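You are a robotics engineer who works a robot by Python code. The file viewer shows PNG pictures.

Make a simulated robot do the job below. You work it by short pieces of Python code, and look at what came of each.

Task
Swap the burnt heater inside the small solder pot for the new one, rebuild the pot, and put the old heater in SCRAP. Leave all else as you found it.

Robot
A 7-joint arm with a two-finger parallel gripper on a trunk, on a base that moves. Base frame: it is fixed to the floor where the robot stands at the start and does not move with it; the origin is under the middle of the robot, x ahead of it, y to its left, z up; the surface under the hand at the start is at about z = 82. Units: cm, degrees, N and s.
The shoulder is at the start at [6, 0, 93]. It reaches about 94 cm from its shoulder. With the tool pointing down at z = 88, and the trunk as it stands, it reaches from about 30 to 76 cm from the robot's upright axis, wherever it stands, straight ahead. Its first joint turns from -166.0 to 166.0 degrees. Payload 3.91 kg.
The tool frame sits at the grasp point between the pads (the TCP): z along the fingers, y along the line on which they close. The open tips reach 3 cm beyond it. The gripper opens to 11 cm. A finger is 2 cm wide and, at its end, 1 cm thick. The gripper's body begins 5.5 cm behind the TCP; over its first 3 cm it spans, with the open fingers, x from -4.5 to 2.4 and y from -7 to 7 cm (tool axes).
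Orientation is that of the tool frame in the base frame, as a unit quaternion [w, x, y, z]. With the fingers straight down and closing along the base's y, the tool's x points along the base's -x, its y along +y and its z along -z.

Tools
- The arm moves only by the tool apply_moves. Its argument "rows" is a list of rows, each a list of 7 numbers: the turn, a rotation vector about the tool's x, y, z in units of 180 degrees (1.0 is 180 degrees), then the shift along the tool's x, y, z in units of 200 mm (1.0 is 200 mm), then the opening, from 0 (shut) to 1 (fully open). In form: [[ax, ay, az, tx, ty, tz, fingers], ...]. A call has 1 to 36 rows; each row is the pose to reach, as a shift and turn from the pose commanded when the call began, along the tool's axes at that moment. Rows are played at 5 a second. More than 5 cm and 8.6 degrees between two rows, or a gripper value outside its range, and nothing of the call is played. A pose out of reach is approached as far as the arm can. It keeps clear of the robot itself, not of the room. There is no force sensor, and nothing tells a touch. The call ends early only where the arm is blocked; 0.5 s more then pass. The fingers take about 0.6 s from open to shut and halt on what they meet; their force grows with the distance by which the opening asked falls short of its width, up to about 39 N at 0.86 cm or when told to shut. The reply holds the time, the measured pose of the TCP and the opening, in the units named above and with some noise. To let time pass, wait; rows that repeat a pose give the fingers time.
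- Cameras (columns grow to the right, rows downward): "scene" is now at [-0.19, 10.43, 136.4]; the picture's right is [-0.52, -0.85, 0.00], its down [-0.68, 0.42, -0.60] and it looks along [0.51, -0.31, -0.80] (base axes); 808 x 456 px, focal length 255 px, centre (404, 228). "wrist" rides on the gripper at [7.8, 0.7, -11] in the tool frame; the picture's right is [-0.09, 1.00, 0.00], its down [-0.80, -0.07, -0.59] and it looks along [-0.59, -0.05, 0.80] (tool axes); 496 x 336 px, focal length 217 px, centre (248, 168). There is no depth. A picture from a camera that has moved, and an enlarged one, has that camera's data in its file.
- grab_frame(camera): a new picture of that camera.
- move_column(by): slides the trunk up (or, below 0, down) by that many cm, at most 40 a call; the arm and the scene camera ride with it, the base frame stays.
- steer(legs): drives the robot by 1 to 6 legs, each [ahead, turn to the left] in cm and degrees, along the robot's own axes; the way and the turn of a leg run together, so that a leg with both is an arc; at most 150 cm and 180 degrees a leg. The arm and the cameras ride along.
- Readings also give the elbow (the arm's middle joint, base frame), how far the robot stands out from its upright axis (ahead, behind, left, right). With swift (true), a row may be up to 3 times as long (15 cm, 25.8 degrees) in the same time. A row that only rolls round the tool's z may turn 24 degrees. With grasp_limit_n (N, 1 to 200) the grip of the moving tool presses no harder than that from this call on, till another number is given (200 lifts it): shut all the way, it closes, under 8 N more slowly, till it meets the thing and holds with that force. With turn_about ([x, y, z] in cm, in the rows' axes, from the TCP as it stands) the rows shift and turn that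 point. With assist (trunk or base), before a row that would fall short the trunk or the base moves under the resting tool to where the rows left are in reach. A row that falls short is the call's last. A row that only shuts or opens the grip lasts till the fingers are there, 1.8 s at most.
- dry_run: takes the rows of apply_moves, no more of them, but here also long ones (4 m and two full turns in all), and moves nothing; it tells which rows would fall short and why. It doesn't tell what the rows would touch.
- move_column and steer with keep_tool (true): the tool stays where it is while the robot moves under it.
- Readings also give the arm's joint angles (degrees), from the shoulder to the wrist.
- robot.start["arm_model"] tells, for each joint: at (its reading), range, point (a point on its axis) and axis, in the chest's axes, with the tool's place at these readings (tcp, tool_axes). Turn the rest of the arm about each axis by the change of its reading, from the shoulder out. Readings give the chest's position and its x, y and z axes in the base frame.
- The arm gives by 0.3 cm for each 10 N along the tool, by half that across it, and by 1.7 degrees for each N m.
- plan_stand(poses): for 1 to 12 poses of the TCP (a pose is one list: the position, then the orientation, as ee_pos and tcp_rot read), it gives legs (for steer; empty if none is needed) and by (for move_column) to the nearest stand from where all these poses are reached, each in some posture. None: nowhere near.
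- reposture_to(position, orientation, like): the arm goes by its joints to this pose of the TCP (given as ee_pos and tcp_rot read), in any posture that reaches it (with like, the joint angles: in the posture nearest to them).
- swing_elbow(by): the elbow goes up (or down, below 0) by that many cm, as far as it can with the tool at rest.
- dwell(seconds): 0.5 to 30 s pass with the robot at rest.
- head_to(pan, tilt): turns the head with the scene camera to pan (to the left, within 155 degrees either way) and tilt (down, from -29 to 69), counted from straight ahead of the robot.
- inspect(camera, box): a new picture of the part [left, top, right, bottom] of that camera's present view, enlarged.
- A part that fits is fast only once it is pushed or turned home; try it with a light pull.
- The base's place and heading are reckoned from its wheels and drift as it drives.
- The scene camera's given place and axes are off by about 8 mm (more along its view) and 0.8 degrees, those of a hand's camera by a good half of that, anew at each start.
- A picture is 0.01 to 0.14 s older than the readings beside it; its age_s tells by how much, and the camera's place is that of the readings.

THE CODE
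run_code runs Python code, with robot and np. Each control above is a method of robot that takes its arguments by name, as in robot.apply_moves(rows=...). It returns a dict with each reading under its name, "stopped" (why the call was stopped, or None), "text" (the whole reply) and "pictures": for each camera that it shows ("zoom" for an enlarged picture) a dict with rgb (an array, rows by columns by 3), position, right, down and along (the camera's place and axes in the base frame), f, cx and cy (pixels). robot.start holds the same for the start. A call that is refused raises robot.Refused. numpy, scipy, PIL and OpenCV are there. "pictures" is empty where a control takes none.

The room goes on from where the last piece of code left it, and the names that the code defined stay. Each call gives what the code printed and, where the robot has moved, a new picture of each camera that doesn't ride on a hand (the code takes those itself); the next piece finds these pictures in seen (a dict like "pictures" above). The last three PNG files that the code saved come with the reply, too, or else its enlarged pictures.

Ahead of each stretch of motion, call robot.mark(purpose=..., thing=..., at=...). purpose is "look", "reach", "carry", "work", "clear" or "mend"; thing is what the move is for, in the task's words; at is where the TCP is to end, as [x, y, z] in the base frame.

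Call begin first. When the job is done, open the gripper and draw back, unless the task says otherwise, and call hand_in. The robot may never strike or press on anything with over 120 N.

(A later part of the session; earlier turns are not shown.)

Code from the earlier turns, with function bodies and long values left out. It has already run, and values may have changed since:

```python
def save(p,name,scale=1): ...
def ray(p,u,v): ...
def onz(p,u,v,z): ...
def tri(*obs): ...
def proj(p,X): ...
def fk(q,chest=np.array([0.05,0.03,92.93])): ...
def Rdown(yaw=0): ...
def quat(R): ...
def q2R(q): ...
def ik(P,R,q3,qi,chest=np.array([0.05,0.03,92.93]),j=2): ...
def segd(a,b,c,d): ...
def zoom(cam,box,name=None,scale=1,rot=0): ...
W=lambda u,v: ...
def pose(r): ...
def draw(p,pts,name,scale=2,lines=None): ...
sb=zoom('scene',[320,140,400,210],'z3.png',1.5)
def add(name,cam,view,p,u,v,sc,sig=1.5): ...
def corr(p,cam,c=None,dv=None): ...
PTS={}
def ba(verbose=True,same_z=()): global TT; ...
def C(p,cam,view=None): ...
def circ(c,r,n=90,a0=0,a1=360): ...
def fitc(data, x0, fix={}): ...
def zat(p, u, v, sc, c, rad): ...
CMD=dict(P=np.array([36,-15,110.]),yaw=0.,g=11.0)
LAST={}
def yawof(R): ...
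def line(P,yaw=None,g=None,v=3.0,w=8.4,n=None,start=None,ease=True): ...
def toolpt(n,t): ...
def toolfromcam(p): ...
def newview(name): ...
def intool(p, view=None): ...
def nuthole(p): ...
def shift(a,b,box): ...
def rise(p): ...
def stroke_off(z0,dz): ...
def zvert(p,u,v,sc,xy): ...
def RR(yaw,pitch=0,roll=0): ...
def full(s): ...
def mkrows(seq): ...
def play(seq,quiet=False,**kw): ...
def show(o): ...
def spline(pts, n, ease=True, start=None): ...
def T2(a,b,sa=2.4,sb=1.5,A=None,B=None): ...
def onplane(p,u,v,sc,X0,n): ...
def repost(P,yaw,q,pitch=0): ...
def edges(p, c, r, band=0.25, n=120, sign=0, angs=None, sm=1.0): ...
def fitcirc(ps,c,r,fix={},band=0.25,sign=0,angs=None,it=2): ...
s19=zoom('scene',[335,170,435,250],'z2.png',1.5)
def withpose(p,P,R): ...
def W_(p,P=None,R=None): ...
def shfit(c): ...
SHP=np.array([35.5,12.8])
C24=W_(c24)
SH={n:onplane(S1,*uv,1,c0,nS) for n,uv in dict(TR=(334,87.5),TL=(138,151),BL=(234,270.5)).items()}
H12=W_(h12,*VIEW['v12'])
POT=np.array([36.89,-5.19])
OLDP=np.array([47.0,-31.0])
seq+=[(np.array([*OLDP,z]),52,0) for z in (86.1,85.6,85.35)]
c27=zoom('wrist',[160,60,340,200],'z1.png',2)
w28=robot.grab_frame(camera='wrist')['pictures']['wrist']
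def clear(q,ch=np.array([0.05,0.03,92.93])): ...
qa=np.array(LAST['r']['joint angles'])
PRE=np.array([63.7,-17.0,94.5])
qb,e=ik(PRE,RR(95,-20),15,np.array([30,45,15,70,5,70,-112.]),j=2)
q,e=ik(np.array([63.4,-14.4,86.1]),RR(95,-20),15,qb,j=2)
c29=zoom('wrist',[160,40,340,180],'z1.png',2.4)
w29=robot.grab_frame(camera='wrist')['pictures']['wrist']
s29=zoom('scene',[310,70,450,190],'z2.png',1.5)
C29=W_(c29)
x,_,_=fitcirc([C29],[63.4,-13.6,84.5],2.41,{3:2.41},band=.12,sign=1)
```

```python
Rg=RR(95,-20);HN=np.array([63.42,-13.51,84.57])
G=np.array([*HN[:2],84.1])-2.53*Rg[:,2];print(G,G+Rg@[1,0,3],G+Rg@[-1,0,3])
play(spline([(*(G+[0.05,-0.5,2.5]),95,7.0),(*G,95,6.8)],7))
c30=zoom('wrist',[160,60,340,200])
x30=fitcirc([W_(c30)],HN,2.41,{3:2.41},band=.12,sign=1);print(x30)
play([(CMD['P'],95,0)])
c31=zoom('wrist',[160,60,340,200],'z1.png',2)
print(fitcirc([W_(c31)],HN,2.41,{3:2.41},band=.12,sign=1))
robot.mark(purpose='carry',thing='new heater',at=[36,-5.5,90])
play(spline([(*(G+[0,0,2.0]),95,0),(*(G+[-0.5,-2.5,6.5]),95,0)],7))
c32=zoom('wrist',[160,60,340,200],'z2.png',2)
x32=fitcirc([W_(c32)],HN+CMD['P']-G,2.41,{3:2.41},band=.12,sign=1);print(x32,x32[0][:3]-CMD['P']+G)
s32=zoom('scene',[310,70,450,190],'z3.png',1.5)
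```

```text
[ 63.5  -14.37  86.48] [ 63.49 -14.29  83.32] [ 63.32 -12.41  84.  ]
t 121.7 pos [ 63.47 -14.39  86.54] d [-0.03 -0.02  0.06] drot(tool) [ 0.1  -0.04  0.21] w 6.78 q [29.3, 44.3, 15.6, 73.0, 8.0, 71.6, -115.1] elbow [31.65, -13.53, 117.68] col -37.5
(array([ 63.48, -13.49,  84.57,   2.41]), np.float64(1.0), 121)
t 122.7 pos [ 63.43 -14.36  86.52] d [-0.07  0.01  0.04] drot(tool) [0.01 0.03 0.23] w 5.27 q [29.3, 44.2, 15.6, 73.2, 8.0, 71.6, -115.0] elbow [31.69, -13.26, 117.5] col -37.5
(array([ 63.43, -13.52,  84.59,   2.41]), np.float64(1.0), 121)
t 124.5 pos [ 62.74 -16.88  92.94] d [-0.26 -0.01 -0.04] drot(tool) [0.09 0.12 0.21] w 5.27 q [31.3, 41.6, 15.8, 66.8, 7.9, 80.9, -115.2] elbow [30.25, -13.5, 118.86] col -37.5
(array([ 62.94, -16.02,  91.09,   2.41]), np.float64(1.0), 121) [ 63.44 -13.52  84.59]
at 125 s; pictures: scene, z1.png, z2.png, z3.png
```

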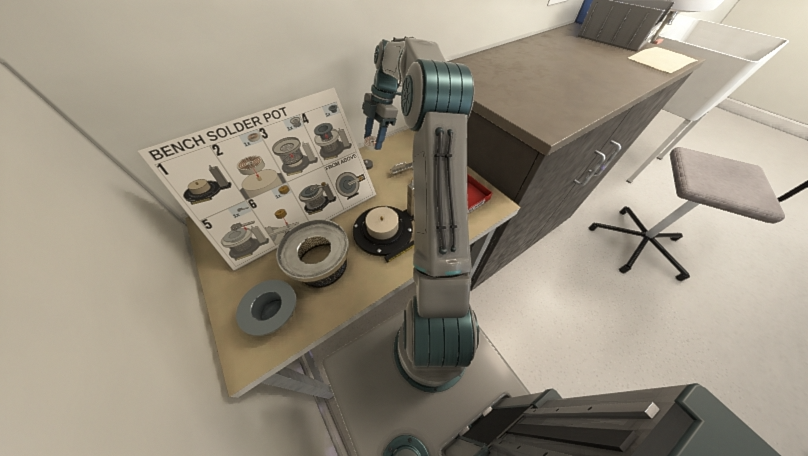

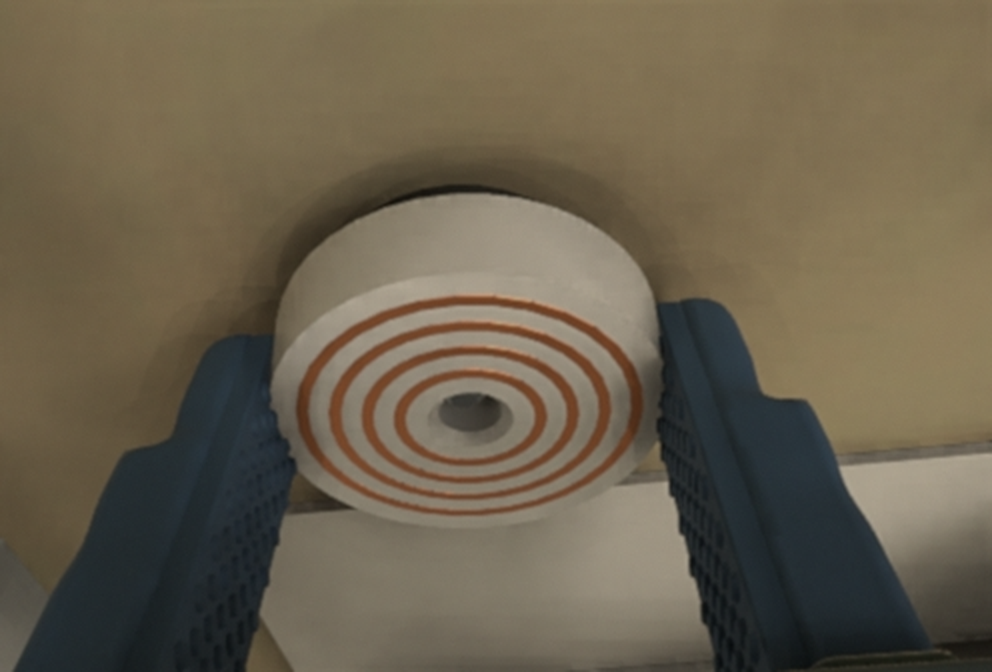

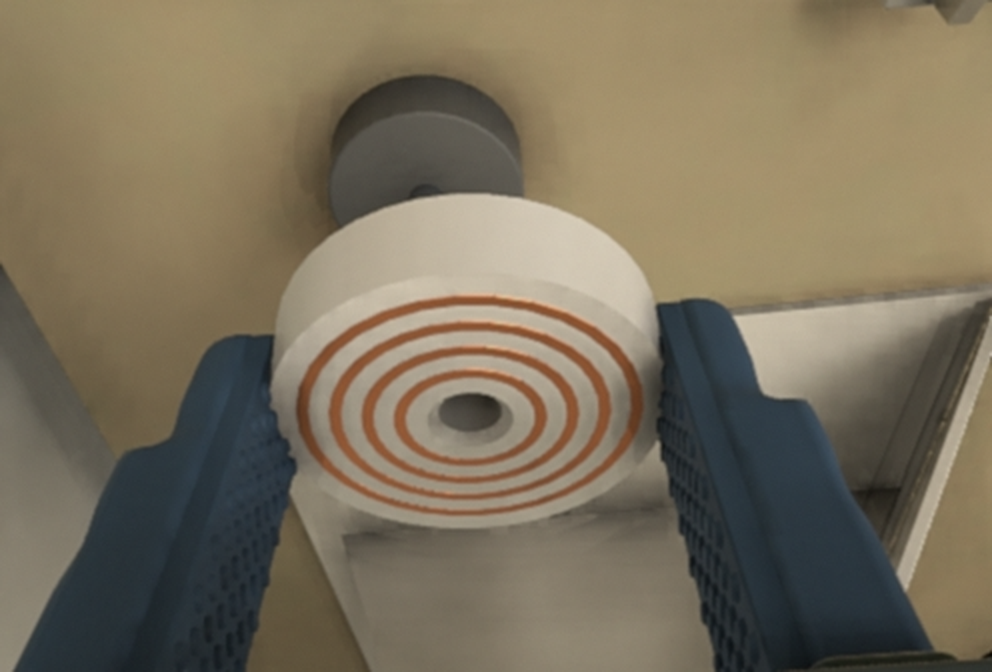

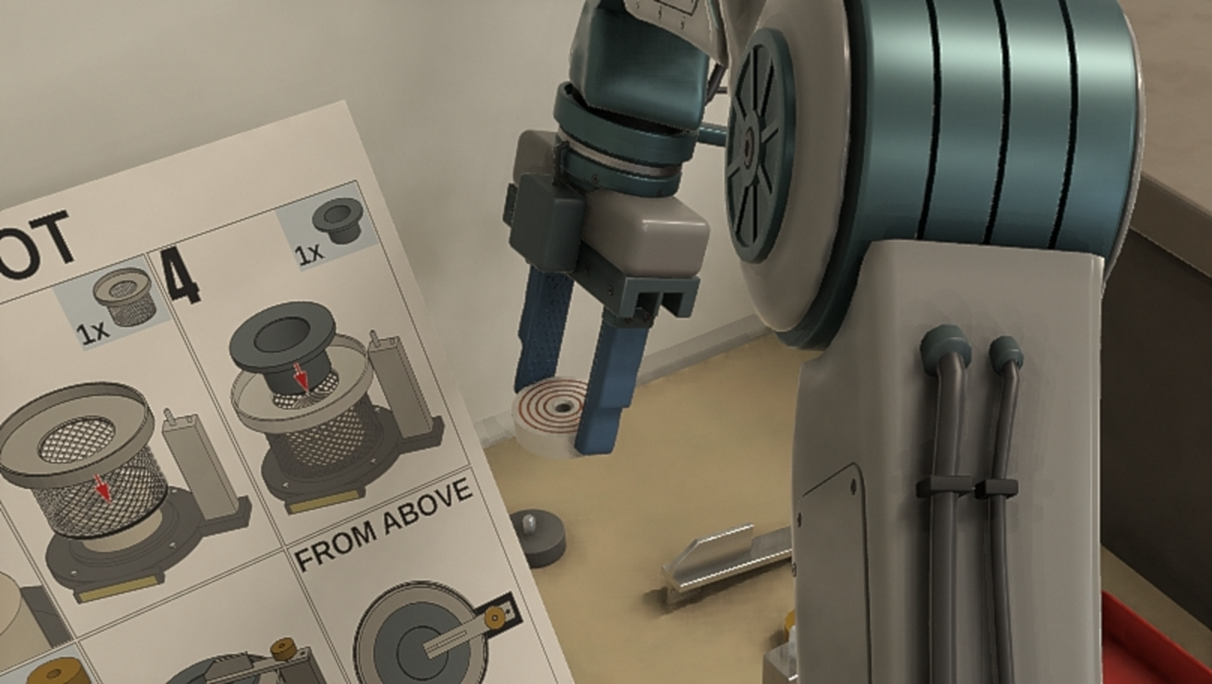

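```python
HT=Rg.T@(np.array([63.435,-13.52,84.59])-G);print('heater top centre in tool',HT)
Rp=RR(65,-20);SEAT=np.array([*POT,88.38])-Rp@HT;print('seat',SEAT)
seq=spline([(55,-18.5,98.5,88,0),(46,-15,100.5,76,0),(39.5,-8.3,99.5,67,0),(SEAT[0]+.2,SEAT[1]-.1,95.5,65,0),(SEAT[0],SEAT[1],SEAT[2]+1.9,65,0)],16)
print(robot.dry_run(rows=mkrows(seq))['text'])
play(seq)
c33=zoom('wrist',[130,20,370,200],'z1.png',2.4)
s33=zoom('scene',[335,180,435,260],'z2.png',1.5)
```

```text
heater top centre in tool [-0.16 -0.01  2.07]
seat [36.52 -5.96 90.27]
every row is in reach
t 128.3 pos [36.5  -5.97 92.14] d [-0.02 -0.01 -0.03] drot(tool) [-0.12 -0.15  0.06] w 5.27 q [39.0, -4.3, 14.1, 134.5, 26.9, 52.9, -106.8] elbow [7.35, 0.24, 131.02] col -37.5
at 128 s; pictures: scene, z1.png, z2.png
```

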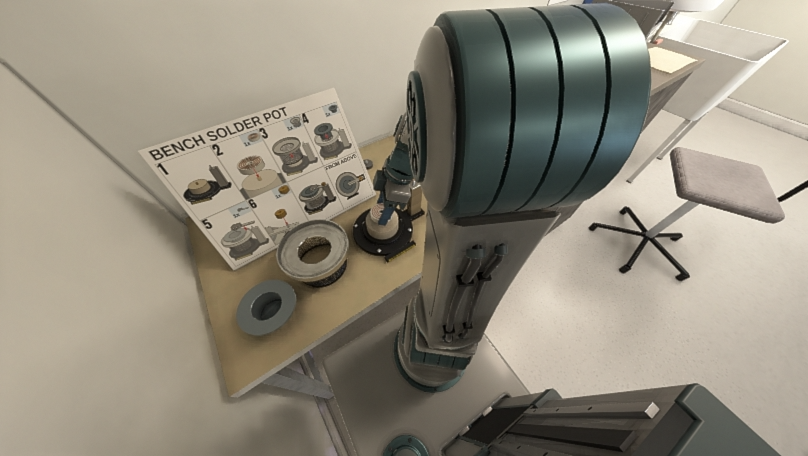

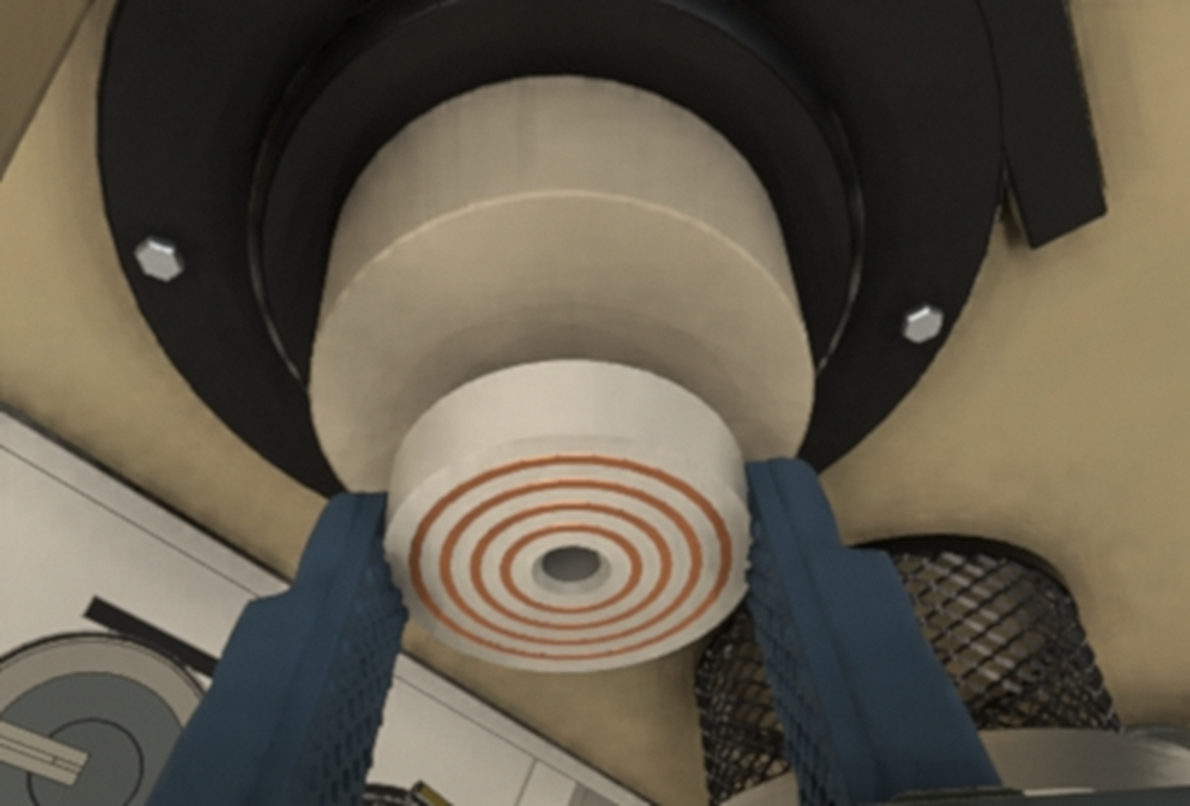

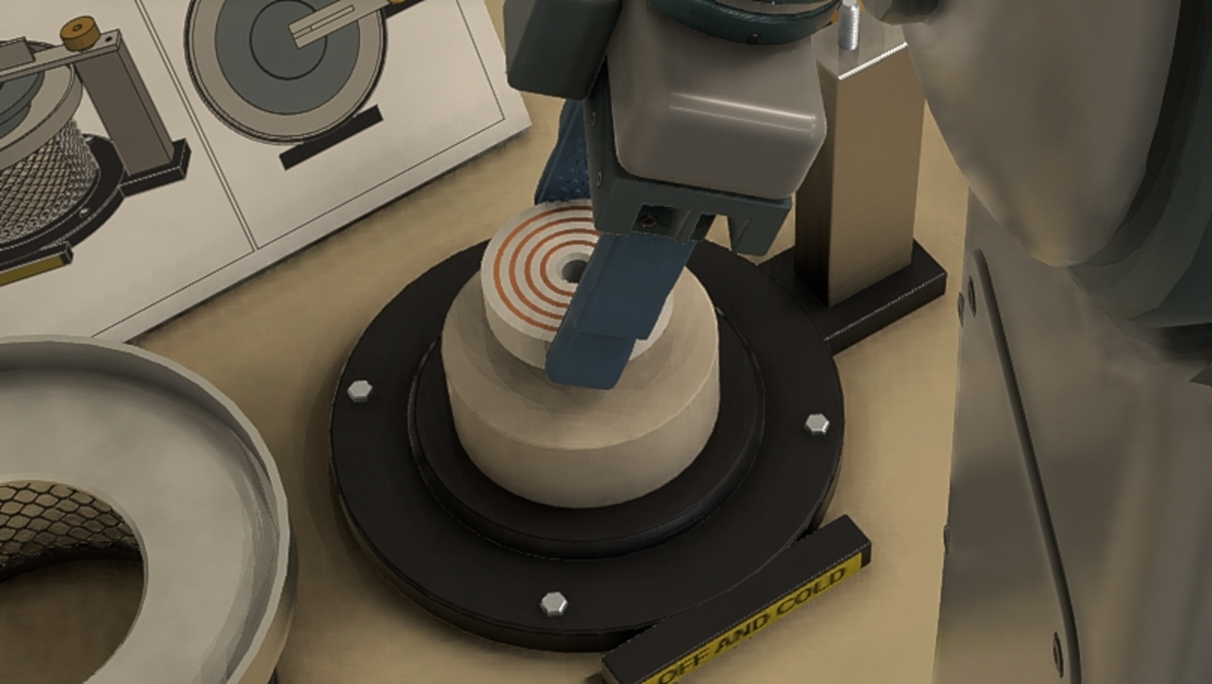

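```python
C33=W_(c33);S33=C(s33,'s')
print('heater',fitcirc([C33],[*POT,90.28],2.41,{3:2.41},band=.12,sign=1))
print('pedestal',fitcirc([C33],[*POT,86.99],4.19,{3:4.19},band=.12,angs=np.arange(130,362,3)),fitcirc([C33],[*POT,86.99],4.19,{2:86.99},band=.12,angs=np.arange(130,362,3)))
for n,uv in dict(bolt3=(160,259),bolt1=(923,324)).items(): print(n,onz(C33,(uv[0]+.5)/2.4,(uv[1]+.5)/2.4,83.41)-PTS[n])
print('scene heater',fitcirc([S33],[*POT,90.28],2.41,{2:90.28,3:2.41},band=.12,sign=1,angs=np.arange(0,160,3)))
print('scene pedestal',fitcirc([S33],[*POT,86.99],4.19,{2:86.99},band=.12,angs=np.arange(60,260,3)))
print(onz(S33,359.5/1.5,391.5/1.5,83.41)-PTS['bolt4'],onz(S33,553.5/1.5,603.5/1.5,83.41)-PTS['bolt1'])
```

```text
heater (array([36.88, -5.2 , 90.29,  2.41]), np.float64(1.0), 121)
pedestal (array([36.98, -5.11, 87.01,  4.19]), np.float64(0.94), 72) (array([36.98, -5.09, 86.99,  4.2 ]), np.float64(0.94), 72)
bolt3 [ 0.08  0.09 -0.  ]
bolt1 [0.1 0.1 0. ]
scene heater (array([36.8 , -5.28, 90.28,  2.41]), np.float64(1.0), 49)
scene pedestal (array([36.89, -5.22, 86.99,  4.18]), np.float64(0.87), 63)
[-0.02  0.05  0.  ] [ 0.04 -0.    0.  ]
at 128 s; pictures: none, as the robot has not moved
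```

```python
SEAT2=SEAT+[0.09,0.08,0]
robot.mark(purpose='work',thing='new heater',at=[float(x) for x in SEAT2])
play([(SEAT2+[0,0,dz],65,0) for dz in (1.5,1.15,0.8,0.45,0.15,-0.1,-0.25)])
c34=zoom('wrist',[130,20,370,200],'z1.png',2.4)
s34=zoom('scene',[355,195,410,235],'z2.png',1.5)
C34=W_(c34);S34=C(s34,'s')
print('heater',fitcirc([C34],[*POT,88.2],2.41,{3:2.41},band=.12,sign=1))
print('pedestal',fitcirc([C34],[*POT,86.8],4.19,{3:4.19},band=.12,angs=np.arange(130,362,3)))
```

```text
t 129.8 pos [36.66 -5.97 90.22] d [ 0.05 -0.09  0.2 ] drot(tool) [ 0.11 -0.03  0.28] w 5.27 q [38.5, -2.1, 14.3, 136.0, 27.7, 49.3, -107.9] elbow [8.4, -0.8, 131.08] col -37.5
heater (array([36.98, -5.11, 88.14,  2.41]), np.float64(0.99), 121)
pedestal (array([36.92, -5.15, 86.74,  4.19]), np.float64(0.9), 72)
at 130 s; pictures: scene, z1.png, z2.png
```

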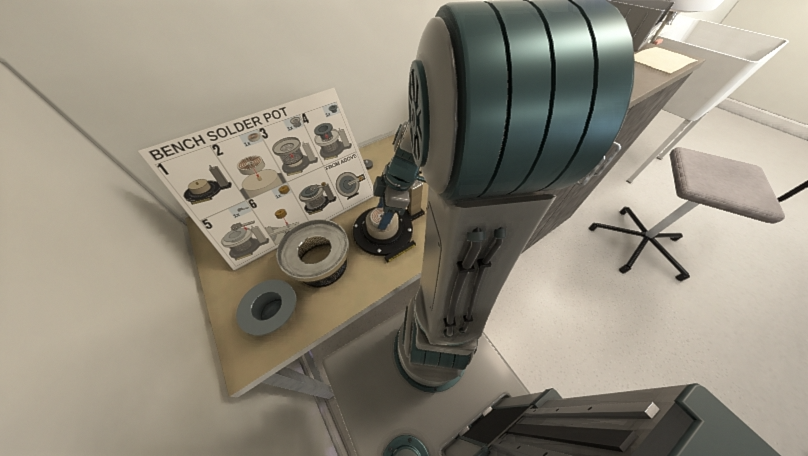

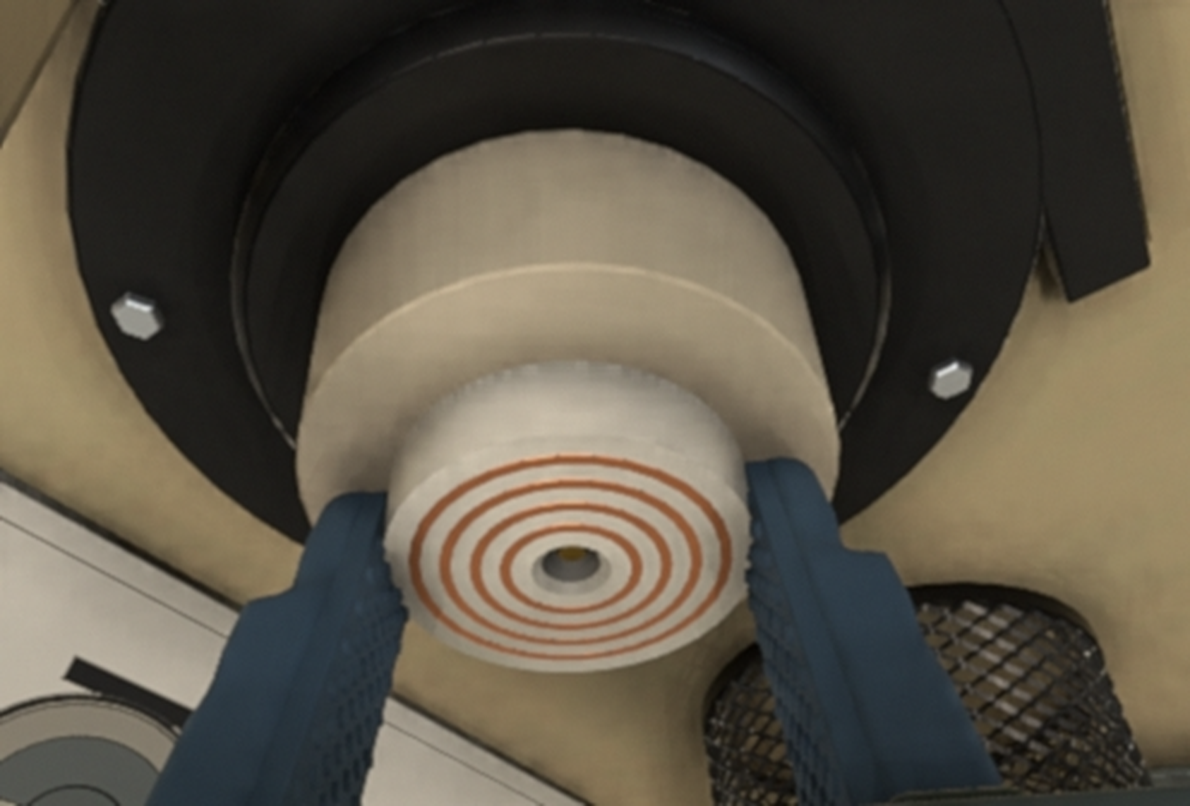

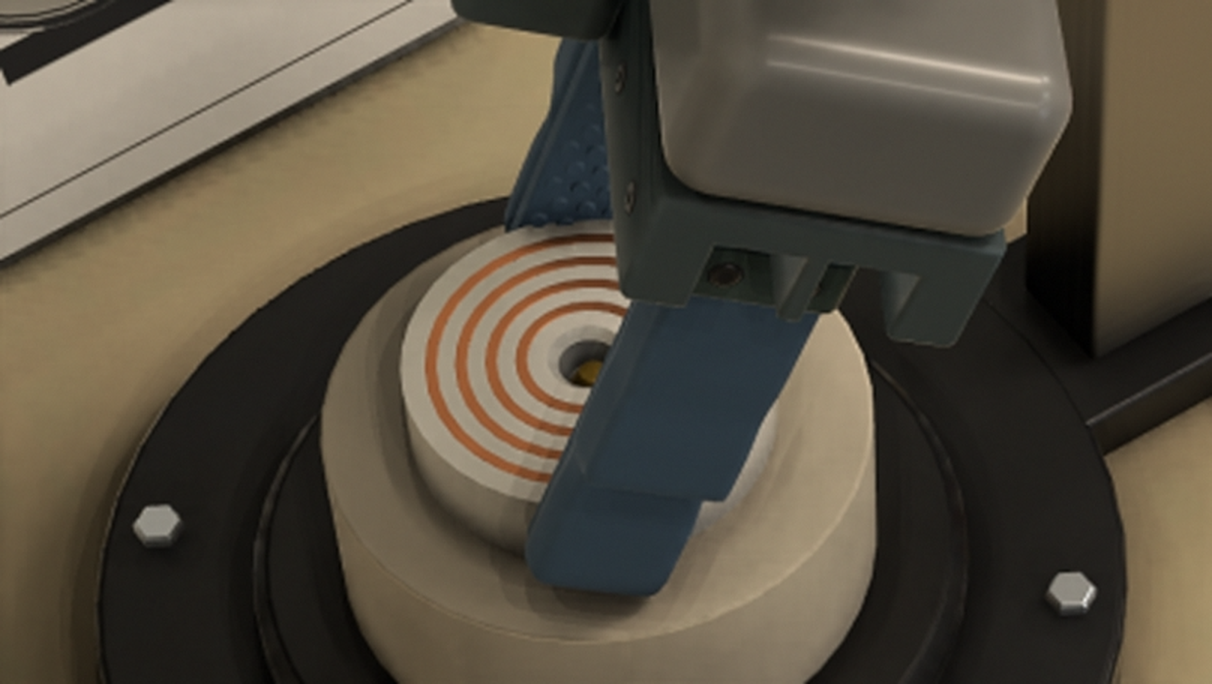

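```python
robot.mark(purpose='clear',thing='new heater',at=[36.4,-6.5,95])
play([(SEAT2+[0,0,-0.05],65,0),(SEAT2+[0,0,-0.05],65,7.0)],quiet=True)
robot.mark(purpose='reach',thing='mesh shroud of the solder pot',at=[*SHP,90.6])
play(spline([(36.5,-6.0,94,66,7.0,-17),(36,2,98.3,78,5.5,-6),(35.55,11.5,97.5,89,4.0,0),(*SHP,95.8,90,4.0,0)],12))
c35=zoom('wrist',[70,0,430,230],'z1.png',2.4)
s35=zoom('scene',[355,195,410,235],'z2.png',1.5)
C35=W_(c35)
print(fitcirc([C35],[*SHP,90.75],7.42,{3:7.42},band=.15,angs=np.arange(165,376,3),sign=1),fitcirc([C35],[*SHP,89.35],3.66,{3:3.66},band=.3))
```

```text
t 133.5 pos [35.45 12.92 95.71] d [-0.05  0.12 -0.09] drot(tool) [ 0.08  0.24 -0.  ] w 3.96 q [24.2, -7.4, 44.5, 126.4, 5.8, 59.0, -73.1] elbow [4.92, 3.35, 130.98] col -37.5
(array([35.39, 12.76, 90.83,  7.42]), np.float64(1.0), 72) (array([35.39, 12.78, 89.39,  3.66]), np.float64(0.71), 115)
at 134 s; pictures: scene, z1.png, z2.png
```

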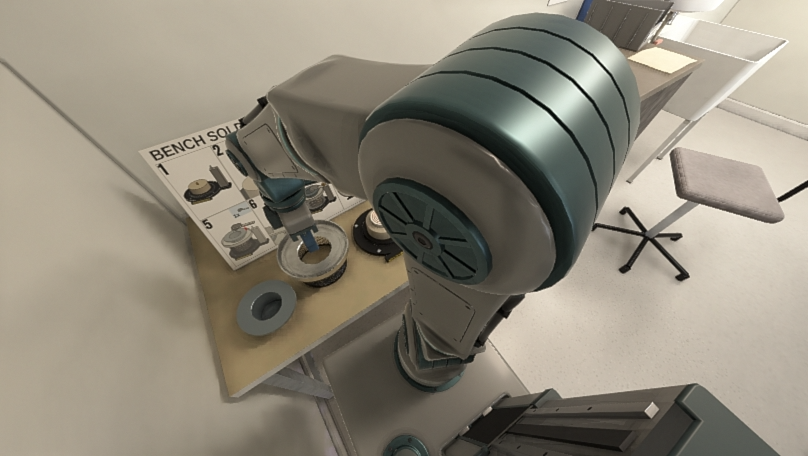

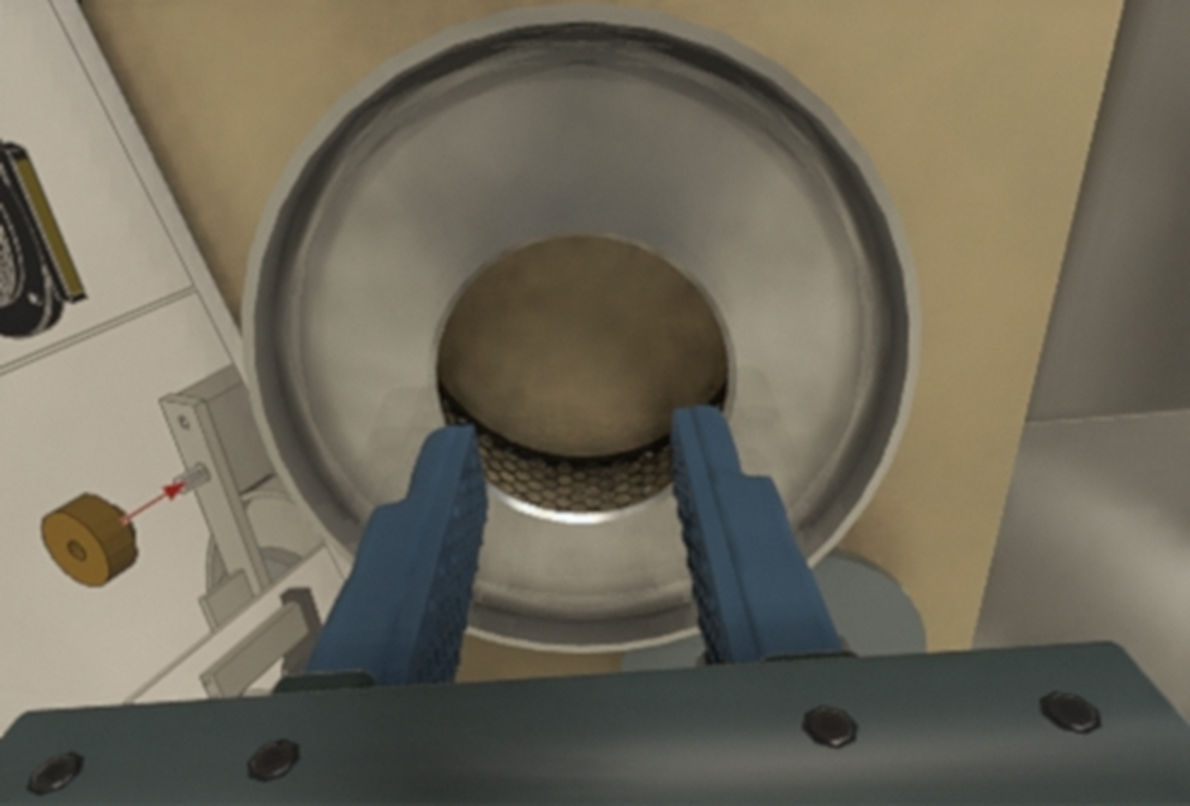

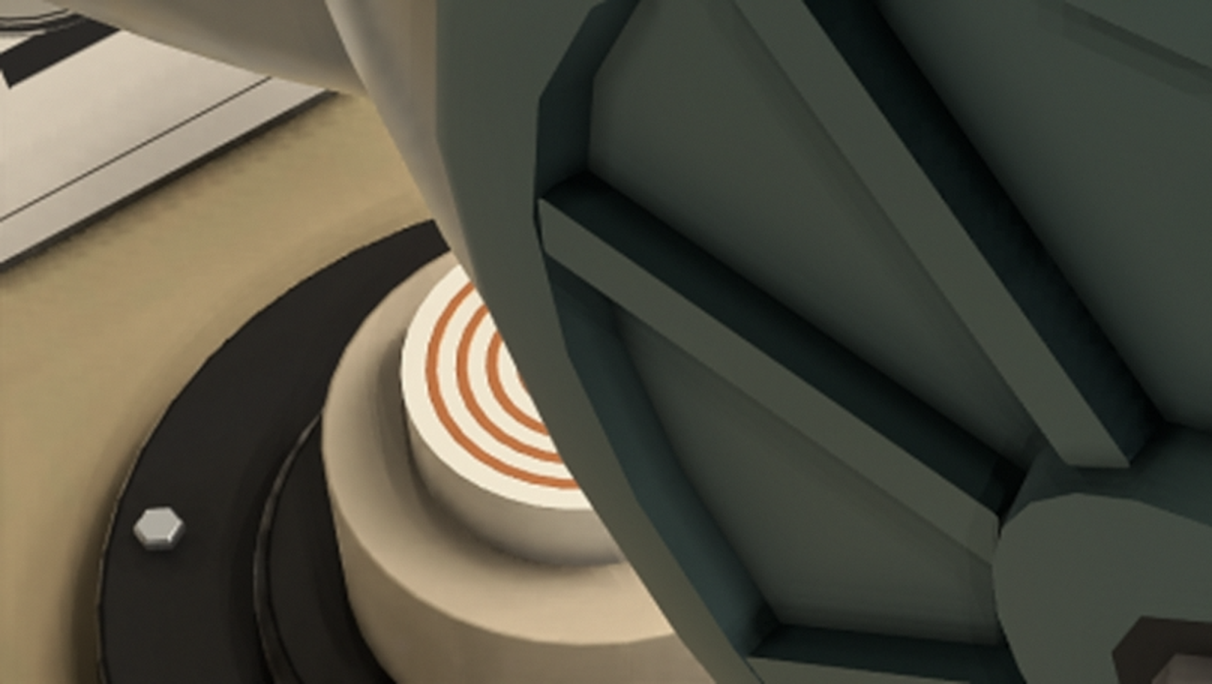

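```python
SHG=np.array([35.45,12.79])
play(line([*SHG,90.62],g=4.4,n=4),quiet=True)
play([(CMD['P'],90,6.5)])
c36=zoom('wrist',[70,0,430,230]);f36=shfit(c36);print(f36)
off=Rdown(90)@np.r_[f36[0][0][:2],0];TG=POT-off[:2];print(TG)
robot.mark(purpose='carry',thing='mesh shroud of the solder pot',at=[float(TG[0]),float(TG[1]),91.8])
play(spline([(*SHG,94.5,90,6.5),(35.7,9.5,99.5,90,6.5),(36.7,-2.5,100.2,90,6.5),(*TG,98.3,90,6.5),(*TG,93.6,90,6.5)],19))
c37=zoom('wrist',[70,0,430,230],'z1.png',2.4);print(shfit(c37))
s37=zoom('scene',[325,170,445,265],'z2.png',1.5)
C37=W_(c37)
print('heater',fitcirc([C37],[*POT,88.5],2.41,{3:2.41},band=.12,sign=1,angs=np.arange(-50,230,3)))
print('rim',fitcirc([C37],[*POT,93.75],7.42,{3:7.42},band=.15,angs=np.arange(165,376,3),sign=1))
```

```text
t 139.9 pos [35.45 12.94 90.6 ] d [ 0.    0.15 -0.02] drot(tool) [ 0.08  0.24 -0.  ] w 5.59 q [23.3, -1.5, 46.4, 131.7, 1.2, 49.4, -67.8] elbow [8.17, 2.26, 131.06] col -37.5
((array([-0.03, -0.  , -0.08,  7.42]), np.float64(1.0), 72), (array([-0.05, -0.02,  1.33,  3.66]), np.float64(0.94), 66))
[36.89 -5.22]
t 144.1 pos [36.89 -5.12 93.53] d [ 0.    0.1  -0.07] drot(tool) [ 0.    0.16 -0.  ] w 5.59 q [32.3, -5.3, 21.6, 130.2, 2.2, 54.7, -102.1] elbow [6.85, 1.28, 131.0] col -37.5
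((array([-0.02, -0.01, -0.07,  7.42]), np.float64(1.0), 72), (array([-0.06, -0.01,  1.32,  3.66]), np.float64(0.86), 64))
heater (array([36.93, -5.16, 88.52,  2.41]), np.float64(0.97), 95)
rim (array([36.89, -5.19, 93.67,  7.42]), np.float64(1.0), 72)
at 145 s; pictures: scene, z1.png, z2.png
```

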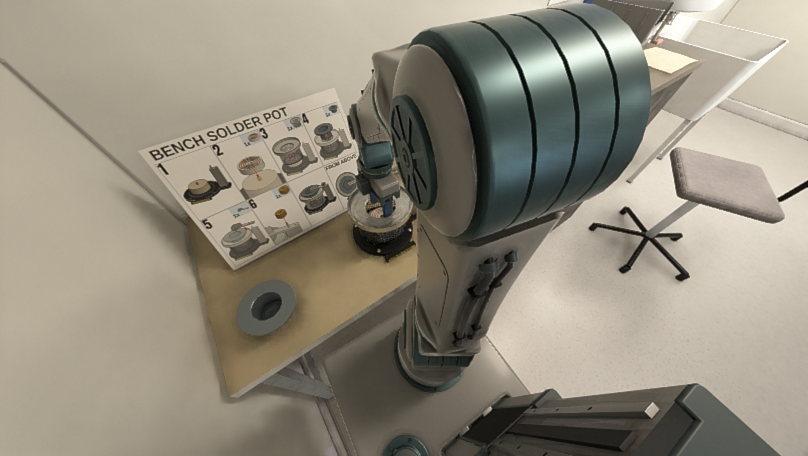

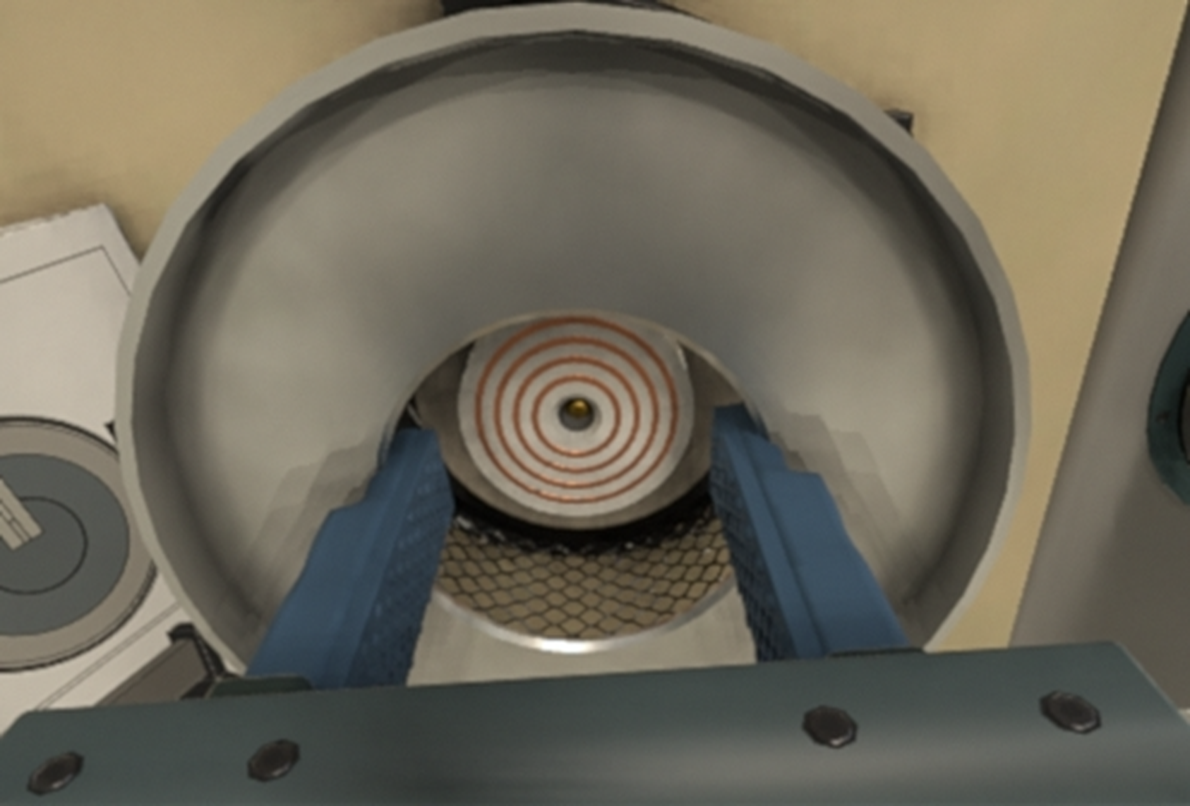

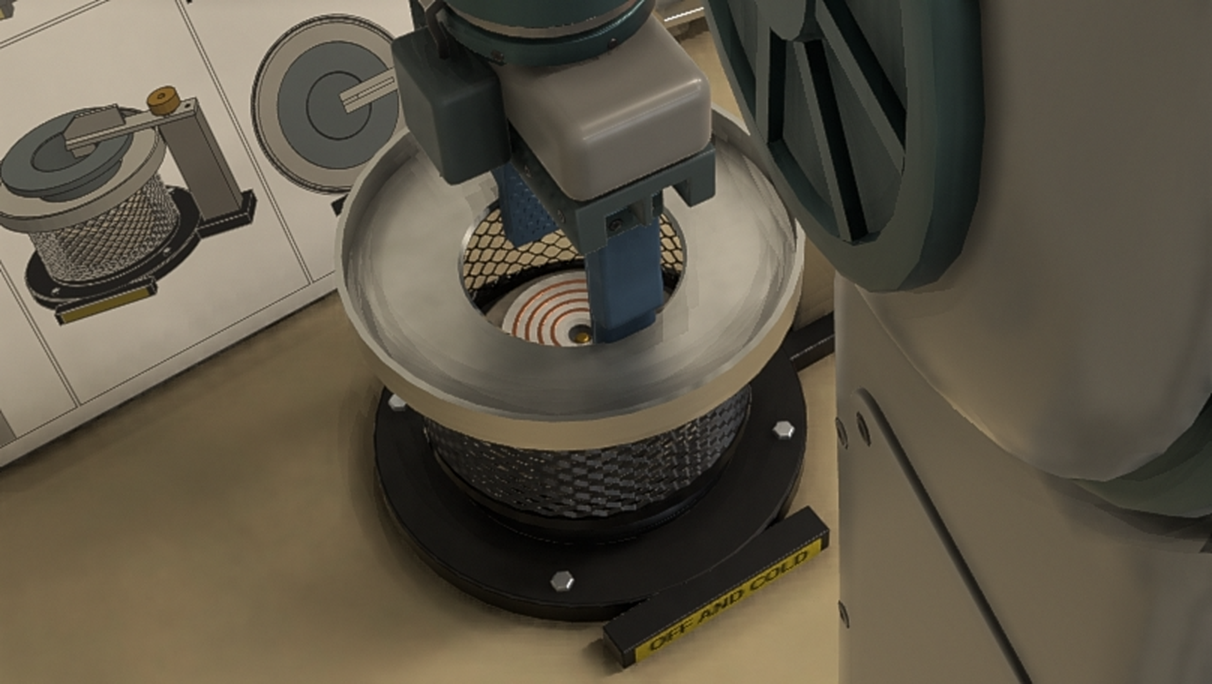

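```python
robot.mark(purpose='work',thing='mesh shroud of the solder pot',at=[float(TG[0]),float(TG[1]),91.8])
play([(np.array([*TG,z]),90,6.5) for z in (93.0,92.5,92.1,91.8,91.6)])
c38=zoom('wrist',[70,0,430,230],'z1.png',2.4)
s38=zoom('scene',[335,170,435,250],'z2.png',1.5)
C38=W_(c38)
print('heater',fitcirc([C38],[*POT,88.2],2.41,{3:2.41},band=.12,sign=1,angs=np.arange(-50,230,3)))
print('rim',fitcirc([C38],[*POT,91.7],7.42,{3:7.42},band=.15,angs=np.arange(165,376,3),sign=1))
for s in (s19,s38): print(fitcirc([C(s,'s')],[*POT,91.9],7.42,{0:36.89,3:7.42},band=.12,angs=np.arange(40,200,3),sign=1))
print(shift(s19,s38,(205,150,260,330)),shift(s19,s38,(300,330,400,385)),shift(s19,s38,(525,325,565,355)))
```

```text
t 146.1 pos [36.97 -5.29 91.84] d [ 0.08 -0.07  0.24] drot(tool) [ 0.08  0.24 -0.  ] w 5.59 q [32.0, -3.5, 21.7, 131.7, 1.5, 51.5, -101.3] elbow [7.7, 0.49, 131.16] col -37.5
heater (array([36.88, -5.1 , 88.14,  2.41]), np.float64(0.99), 95)
rim (array([36.89, -5.2 , 91.67,  7.42]), np.float64(1.0), 72)
(array([36.89, -5.13, 91.85,  7.42]), np.float64(0.89), 53)
(array([36.89, -5.1 , 91.96,  7.42]), np.float64(0.95), 56)
[-1.03 -1.13] [-2.24 -1.79] [-0.2  -0.79]
at 147 s; pictures: scene, z1.png, z2.png
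```

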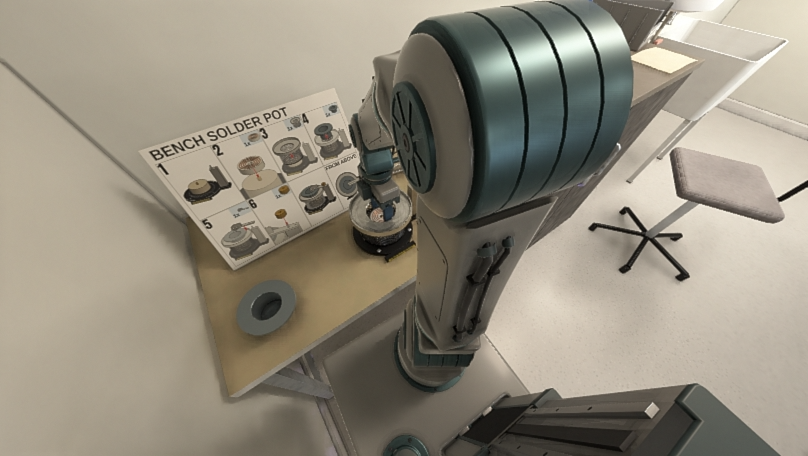

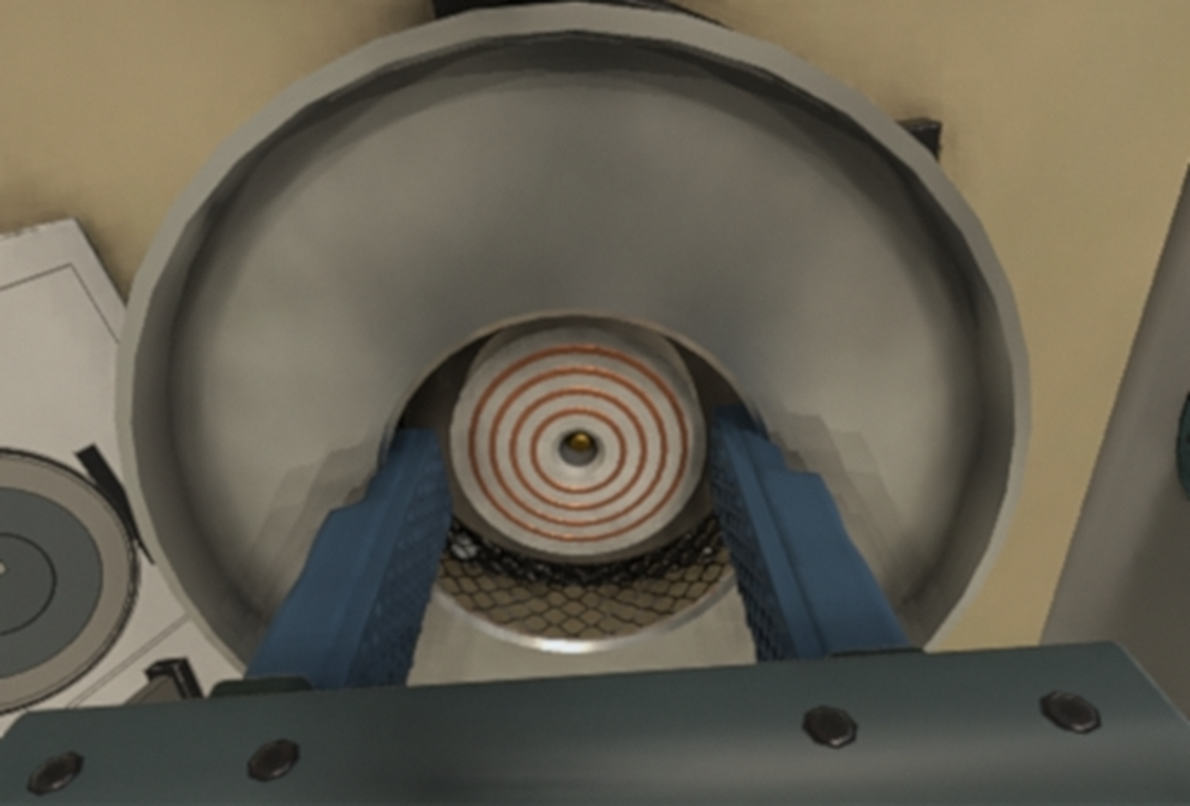

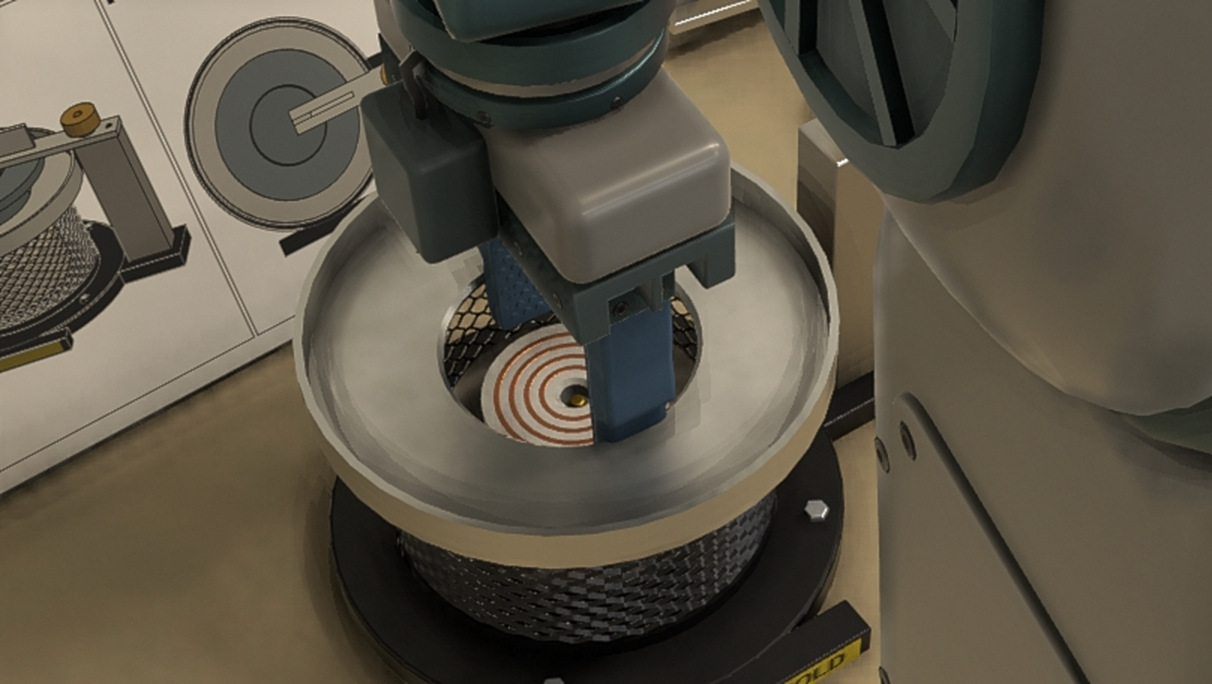

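```python
robot.mark(purpose='clear',thing='mesh shroud of the solder pot',at=[float(TG[0]),float(TG[1]),97])
play([(np.array([*TG,91.85]),90,6.5),(np.array([*TG,91.85]),90,4.0)],quiet=True)
robot.mark(purpose='reach',thing='cup of the solder pot',at=[29,26,88])
play(spline([(*TG,96.2,90,4.0),(35.5,1,98.3,90,3.5),(30.5,20,96,90,2.2),(29,26,92.3,90,2.0)],13))
c39=zoom('wrist',[110,0,390,210],'z1.png',2.2)
C39=W_(c39)
print('bore',fitcirc([C39],[29,26,86.9],2.96,{3:2.96},band=.4),'flange',fitcirc([C39],[29,26,86.9],5.77,{3:5.77},band=.5,angs=np.arange(150,391,3)))
```

```text
t 150.6 pos [28.96 26.09 92.4 ] d [-0.04  0.09  0.1 ] drot(tool) [0.   0.32 0.16] w 2.02 q [19.3, 3.2, 69.7, 125.8, -3.9, 53.3, -37.0] elbow [10.43, 2.38, 130.55] col -37.5
bore (array([29.33, 26.03, 86.92,  2.96]), np.float64(0.78), 112) flange (array([29.36, 26.14, 86.83,  5.77]), np.float64(1.0), 82)
at 151 s; pictures: scene, z1.png
```

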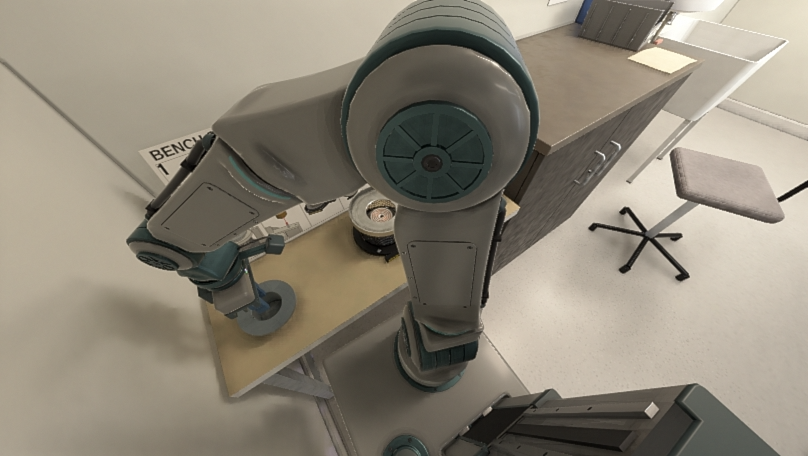

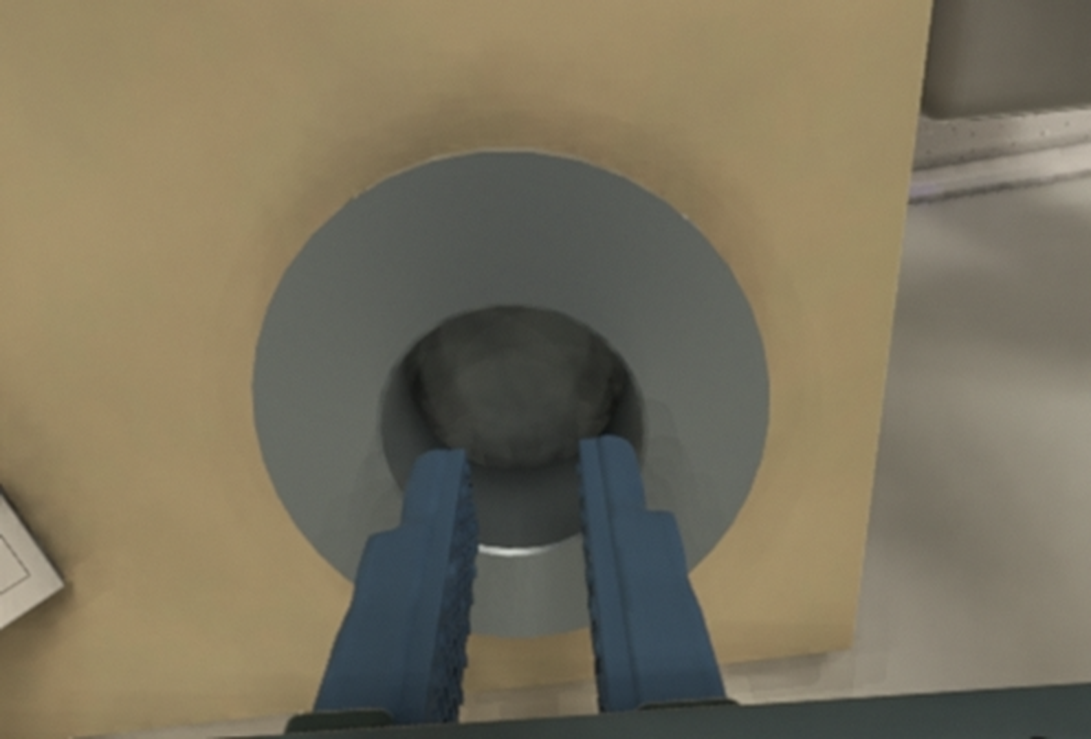

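```python
CG=np.array([29.34,26.07])
play(line([*CG,88.1],g=2.4,n=4),quiet=True)
play([(CMD['P'],90,5.0)])
def cupfit(c):
    T=intool(c)
    return fitcirc([T],[0,0,1.2],5.77,{3:5.77},band=.3,angs=np.arange(-100,101,3)),fitcirc([T],[0,0,1.2],2.96,{3:2.96},band=.25,angs=np.r_[np.arange(-60,61,3),np.arange(150,211,3)])
c40=zoom('wrist',[110,0,390,210]);f40=cupfit(c40);print(f40)
off=Rdown(90)@np.r_[(f40[0][0][:2]+f40[1][0][:2])/2,0];TG=POT-off[:2];print(TG)
robot.mark(purpose='carry',thing='cup of the solder pot',at=[float(TG[0]),float(TG[1]),94.4])
play(spline([(29.4,25.8,92,90,5.0),(31.8,15,100,90,5.0),(36.2,-1.5,101.5,90,5.0),(*TG,99.8,90,5.0),(*TG,97.6,90,5.0)],18))
c41=zoom('wrist',[110,0,390,210],'z1.png',2.2);print(cupfit(c41))
s41=zoom('scene',[335,170,435,250],'z2.png',1.5)
C41=W_(c41)
print('rim',fitcirc([C41],[*POT,92.2],7.42,{3:7.42},band=.15,angs=np.arange(185,356,3),sign=1))
print('cup',fitcirc([C41],[*POT,96.4],2.96,{3:2.96},band=.25,angs=np.r_[np.arange(210,331,3),np.arange(60,121,3)]))
```

```text
t 156.9 pos [29.22 26.11 88.11] d [-0.12  0.04  0.01] drot(tool) [ 0.    0.32 -0.16] w 3.91 q [13.0, 12.5, 67.0, 129.0, -16.0, 47.4, -25.7] elbow [16.07, 1.1, 129.92] col -37.5
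((array([-0.12, -0.02,  1.2 ,  5.77]), np.float64(1.0), 68), (array([-0.04,  0.  ,  1.19,  2.96]), np.float64(0.92), 63))
[36.88 -5.27]
t 160.9 pos [36.89 -5.25 97.39] d [ 0.01  0.02 -0.21] drot(tool) [-0.16  0.16  0.16] w 3.91 q [33.4, -8.3, 21.6, 125.9, 3.3, 61.9, -103.4] elbow [5.01, 2.39, 131.25] col -37.5
((array([-0.1 , -0.02,  1.2 ,  5.77]), np.float64(0.78), 67), (array([-0.02,  0.01,  1.19,  2.96]), np.float64(0.97), 63))
rim (array([36.98, -5.2 , 92.28,  7.42]), np.float64(1.0), 58)
cup (array([36.88, -5.25, 96.4 ,  2.96]), np.float64(0.97), 63)
at 162 s; pictures: scene, z1.png, z2.png
```

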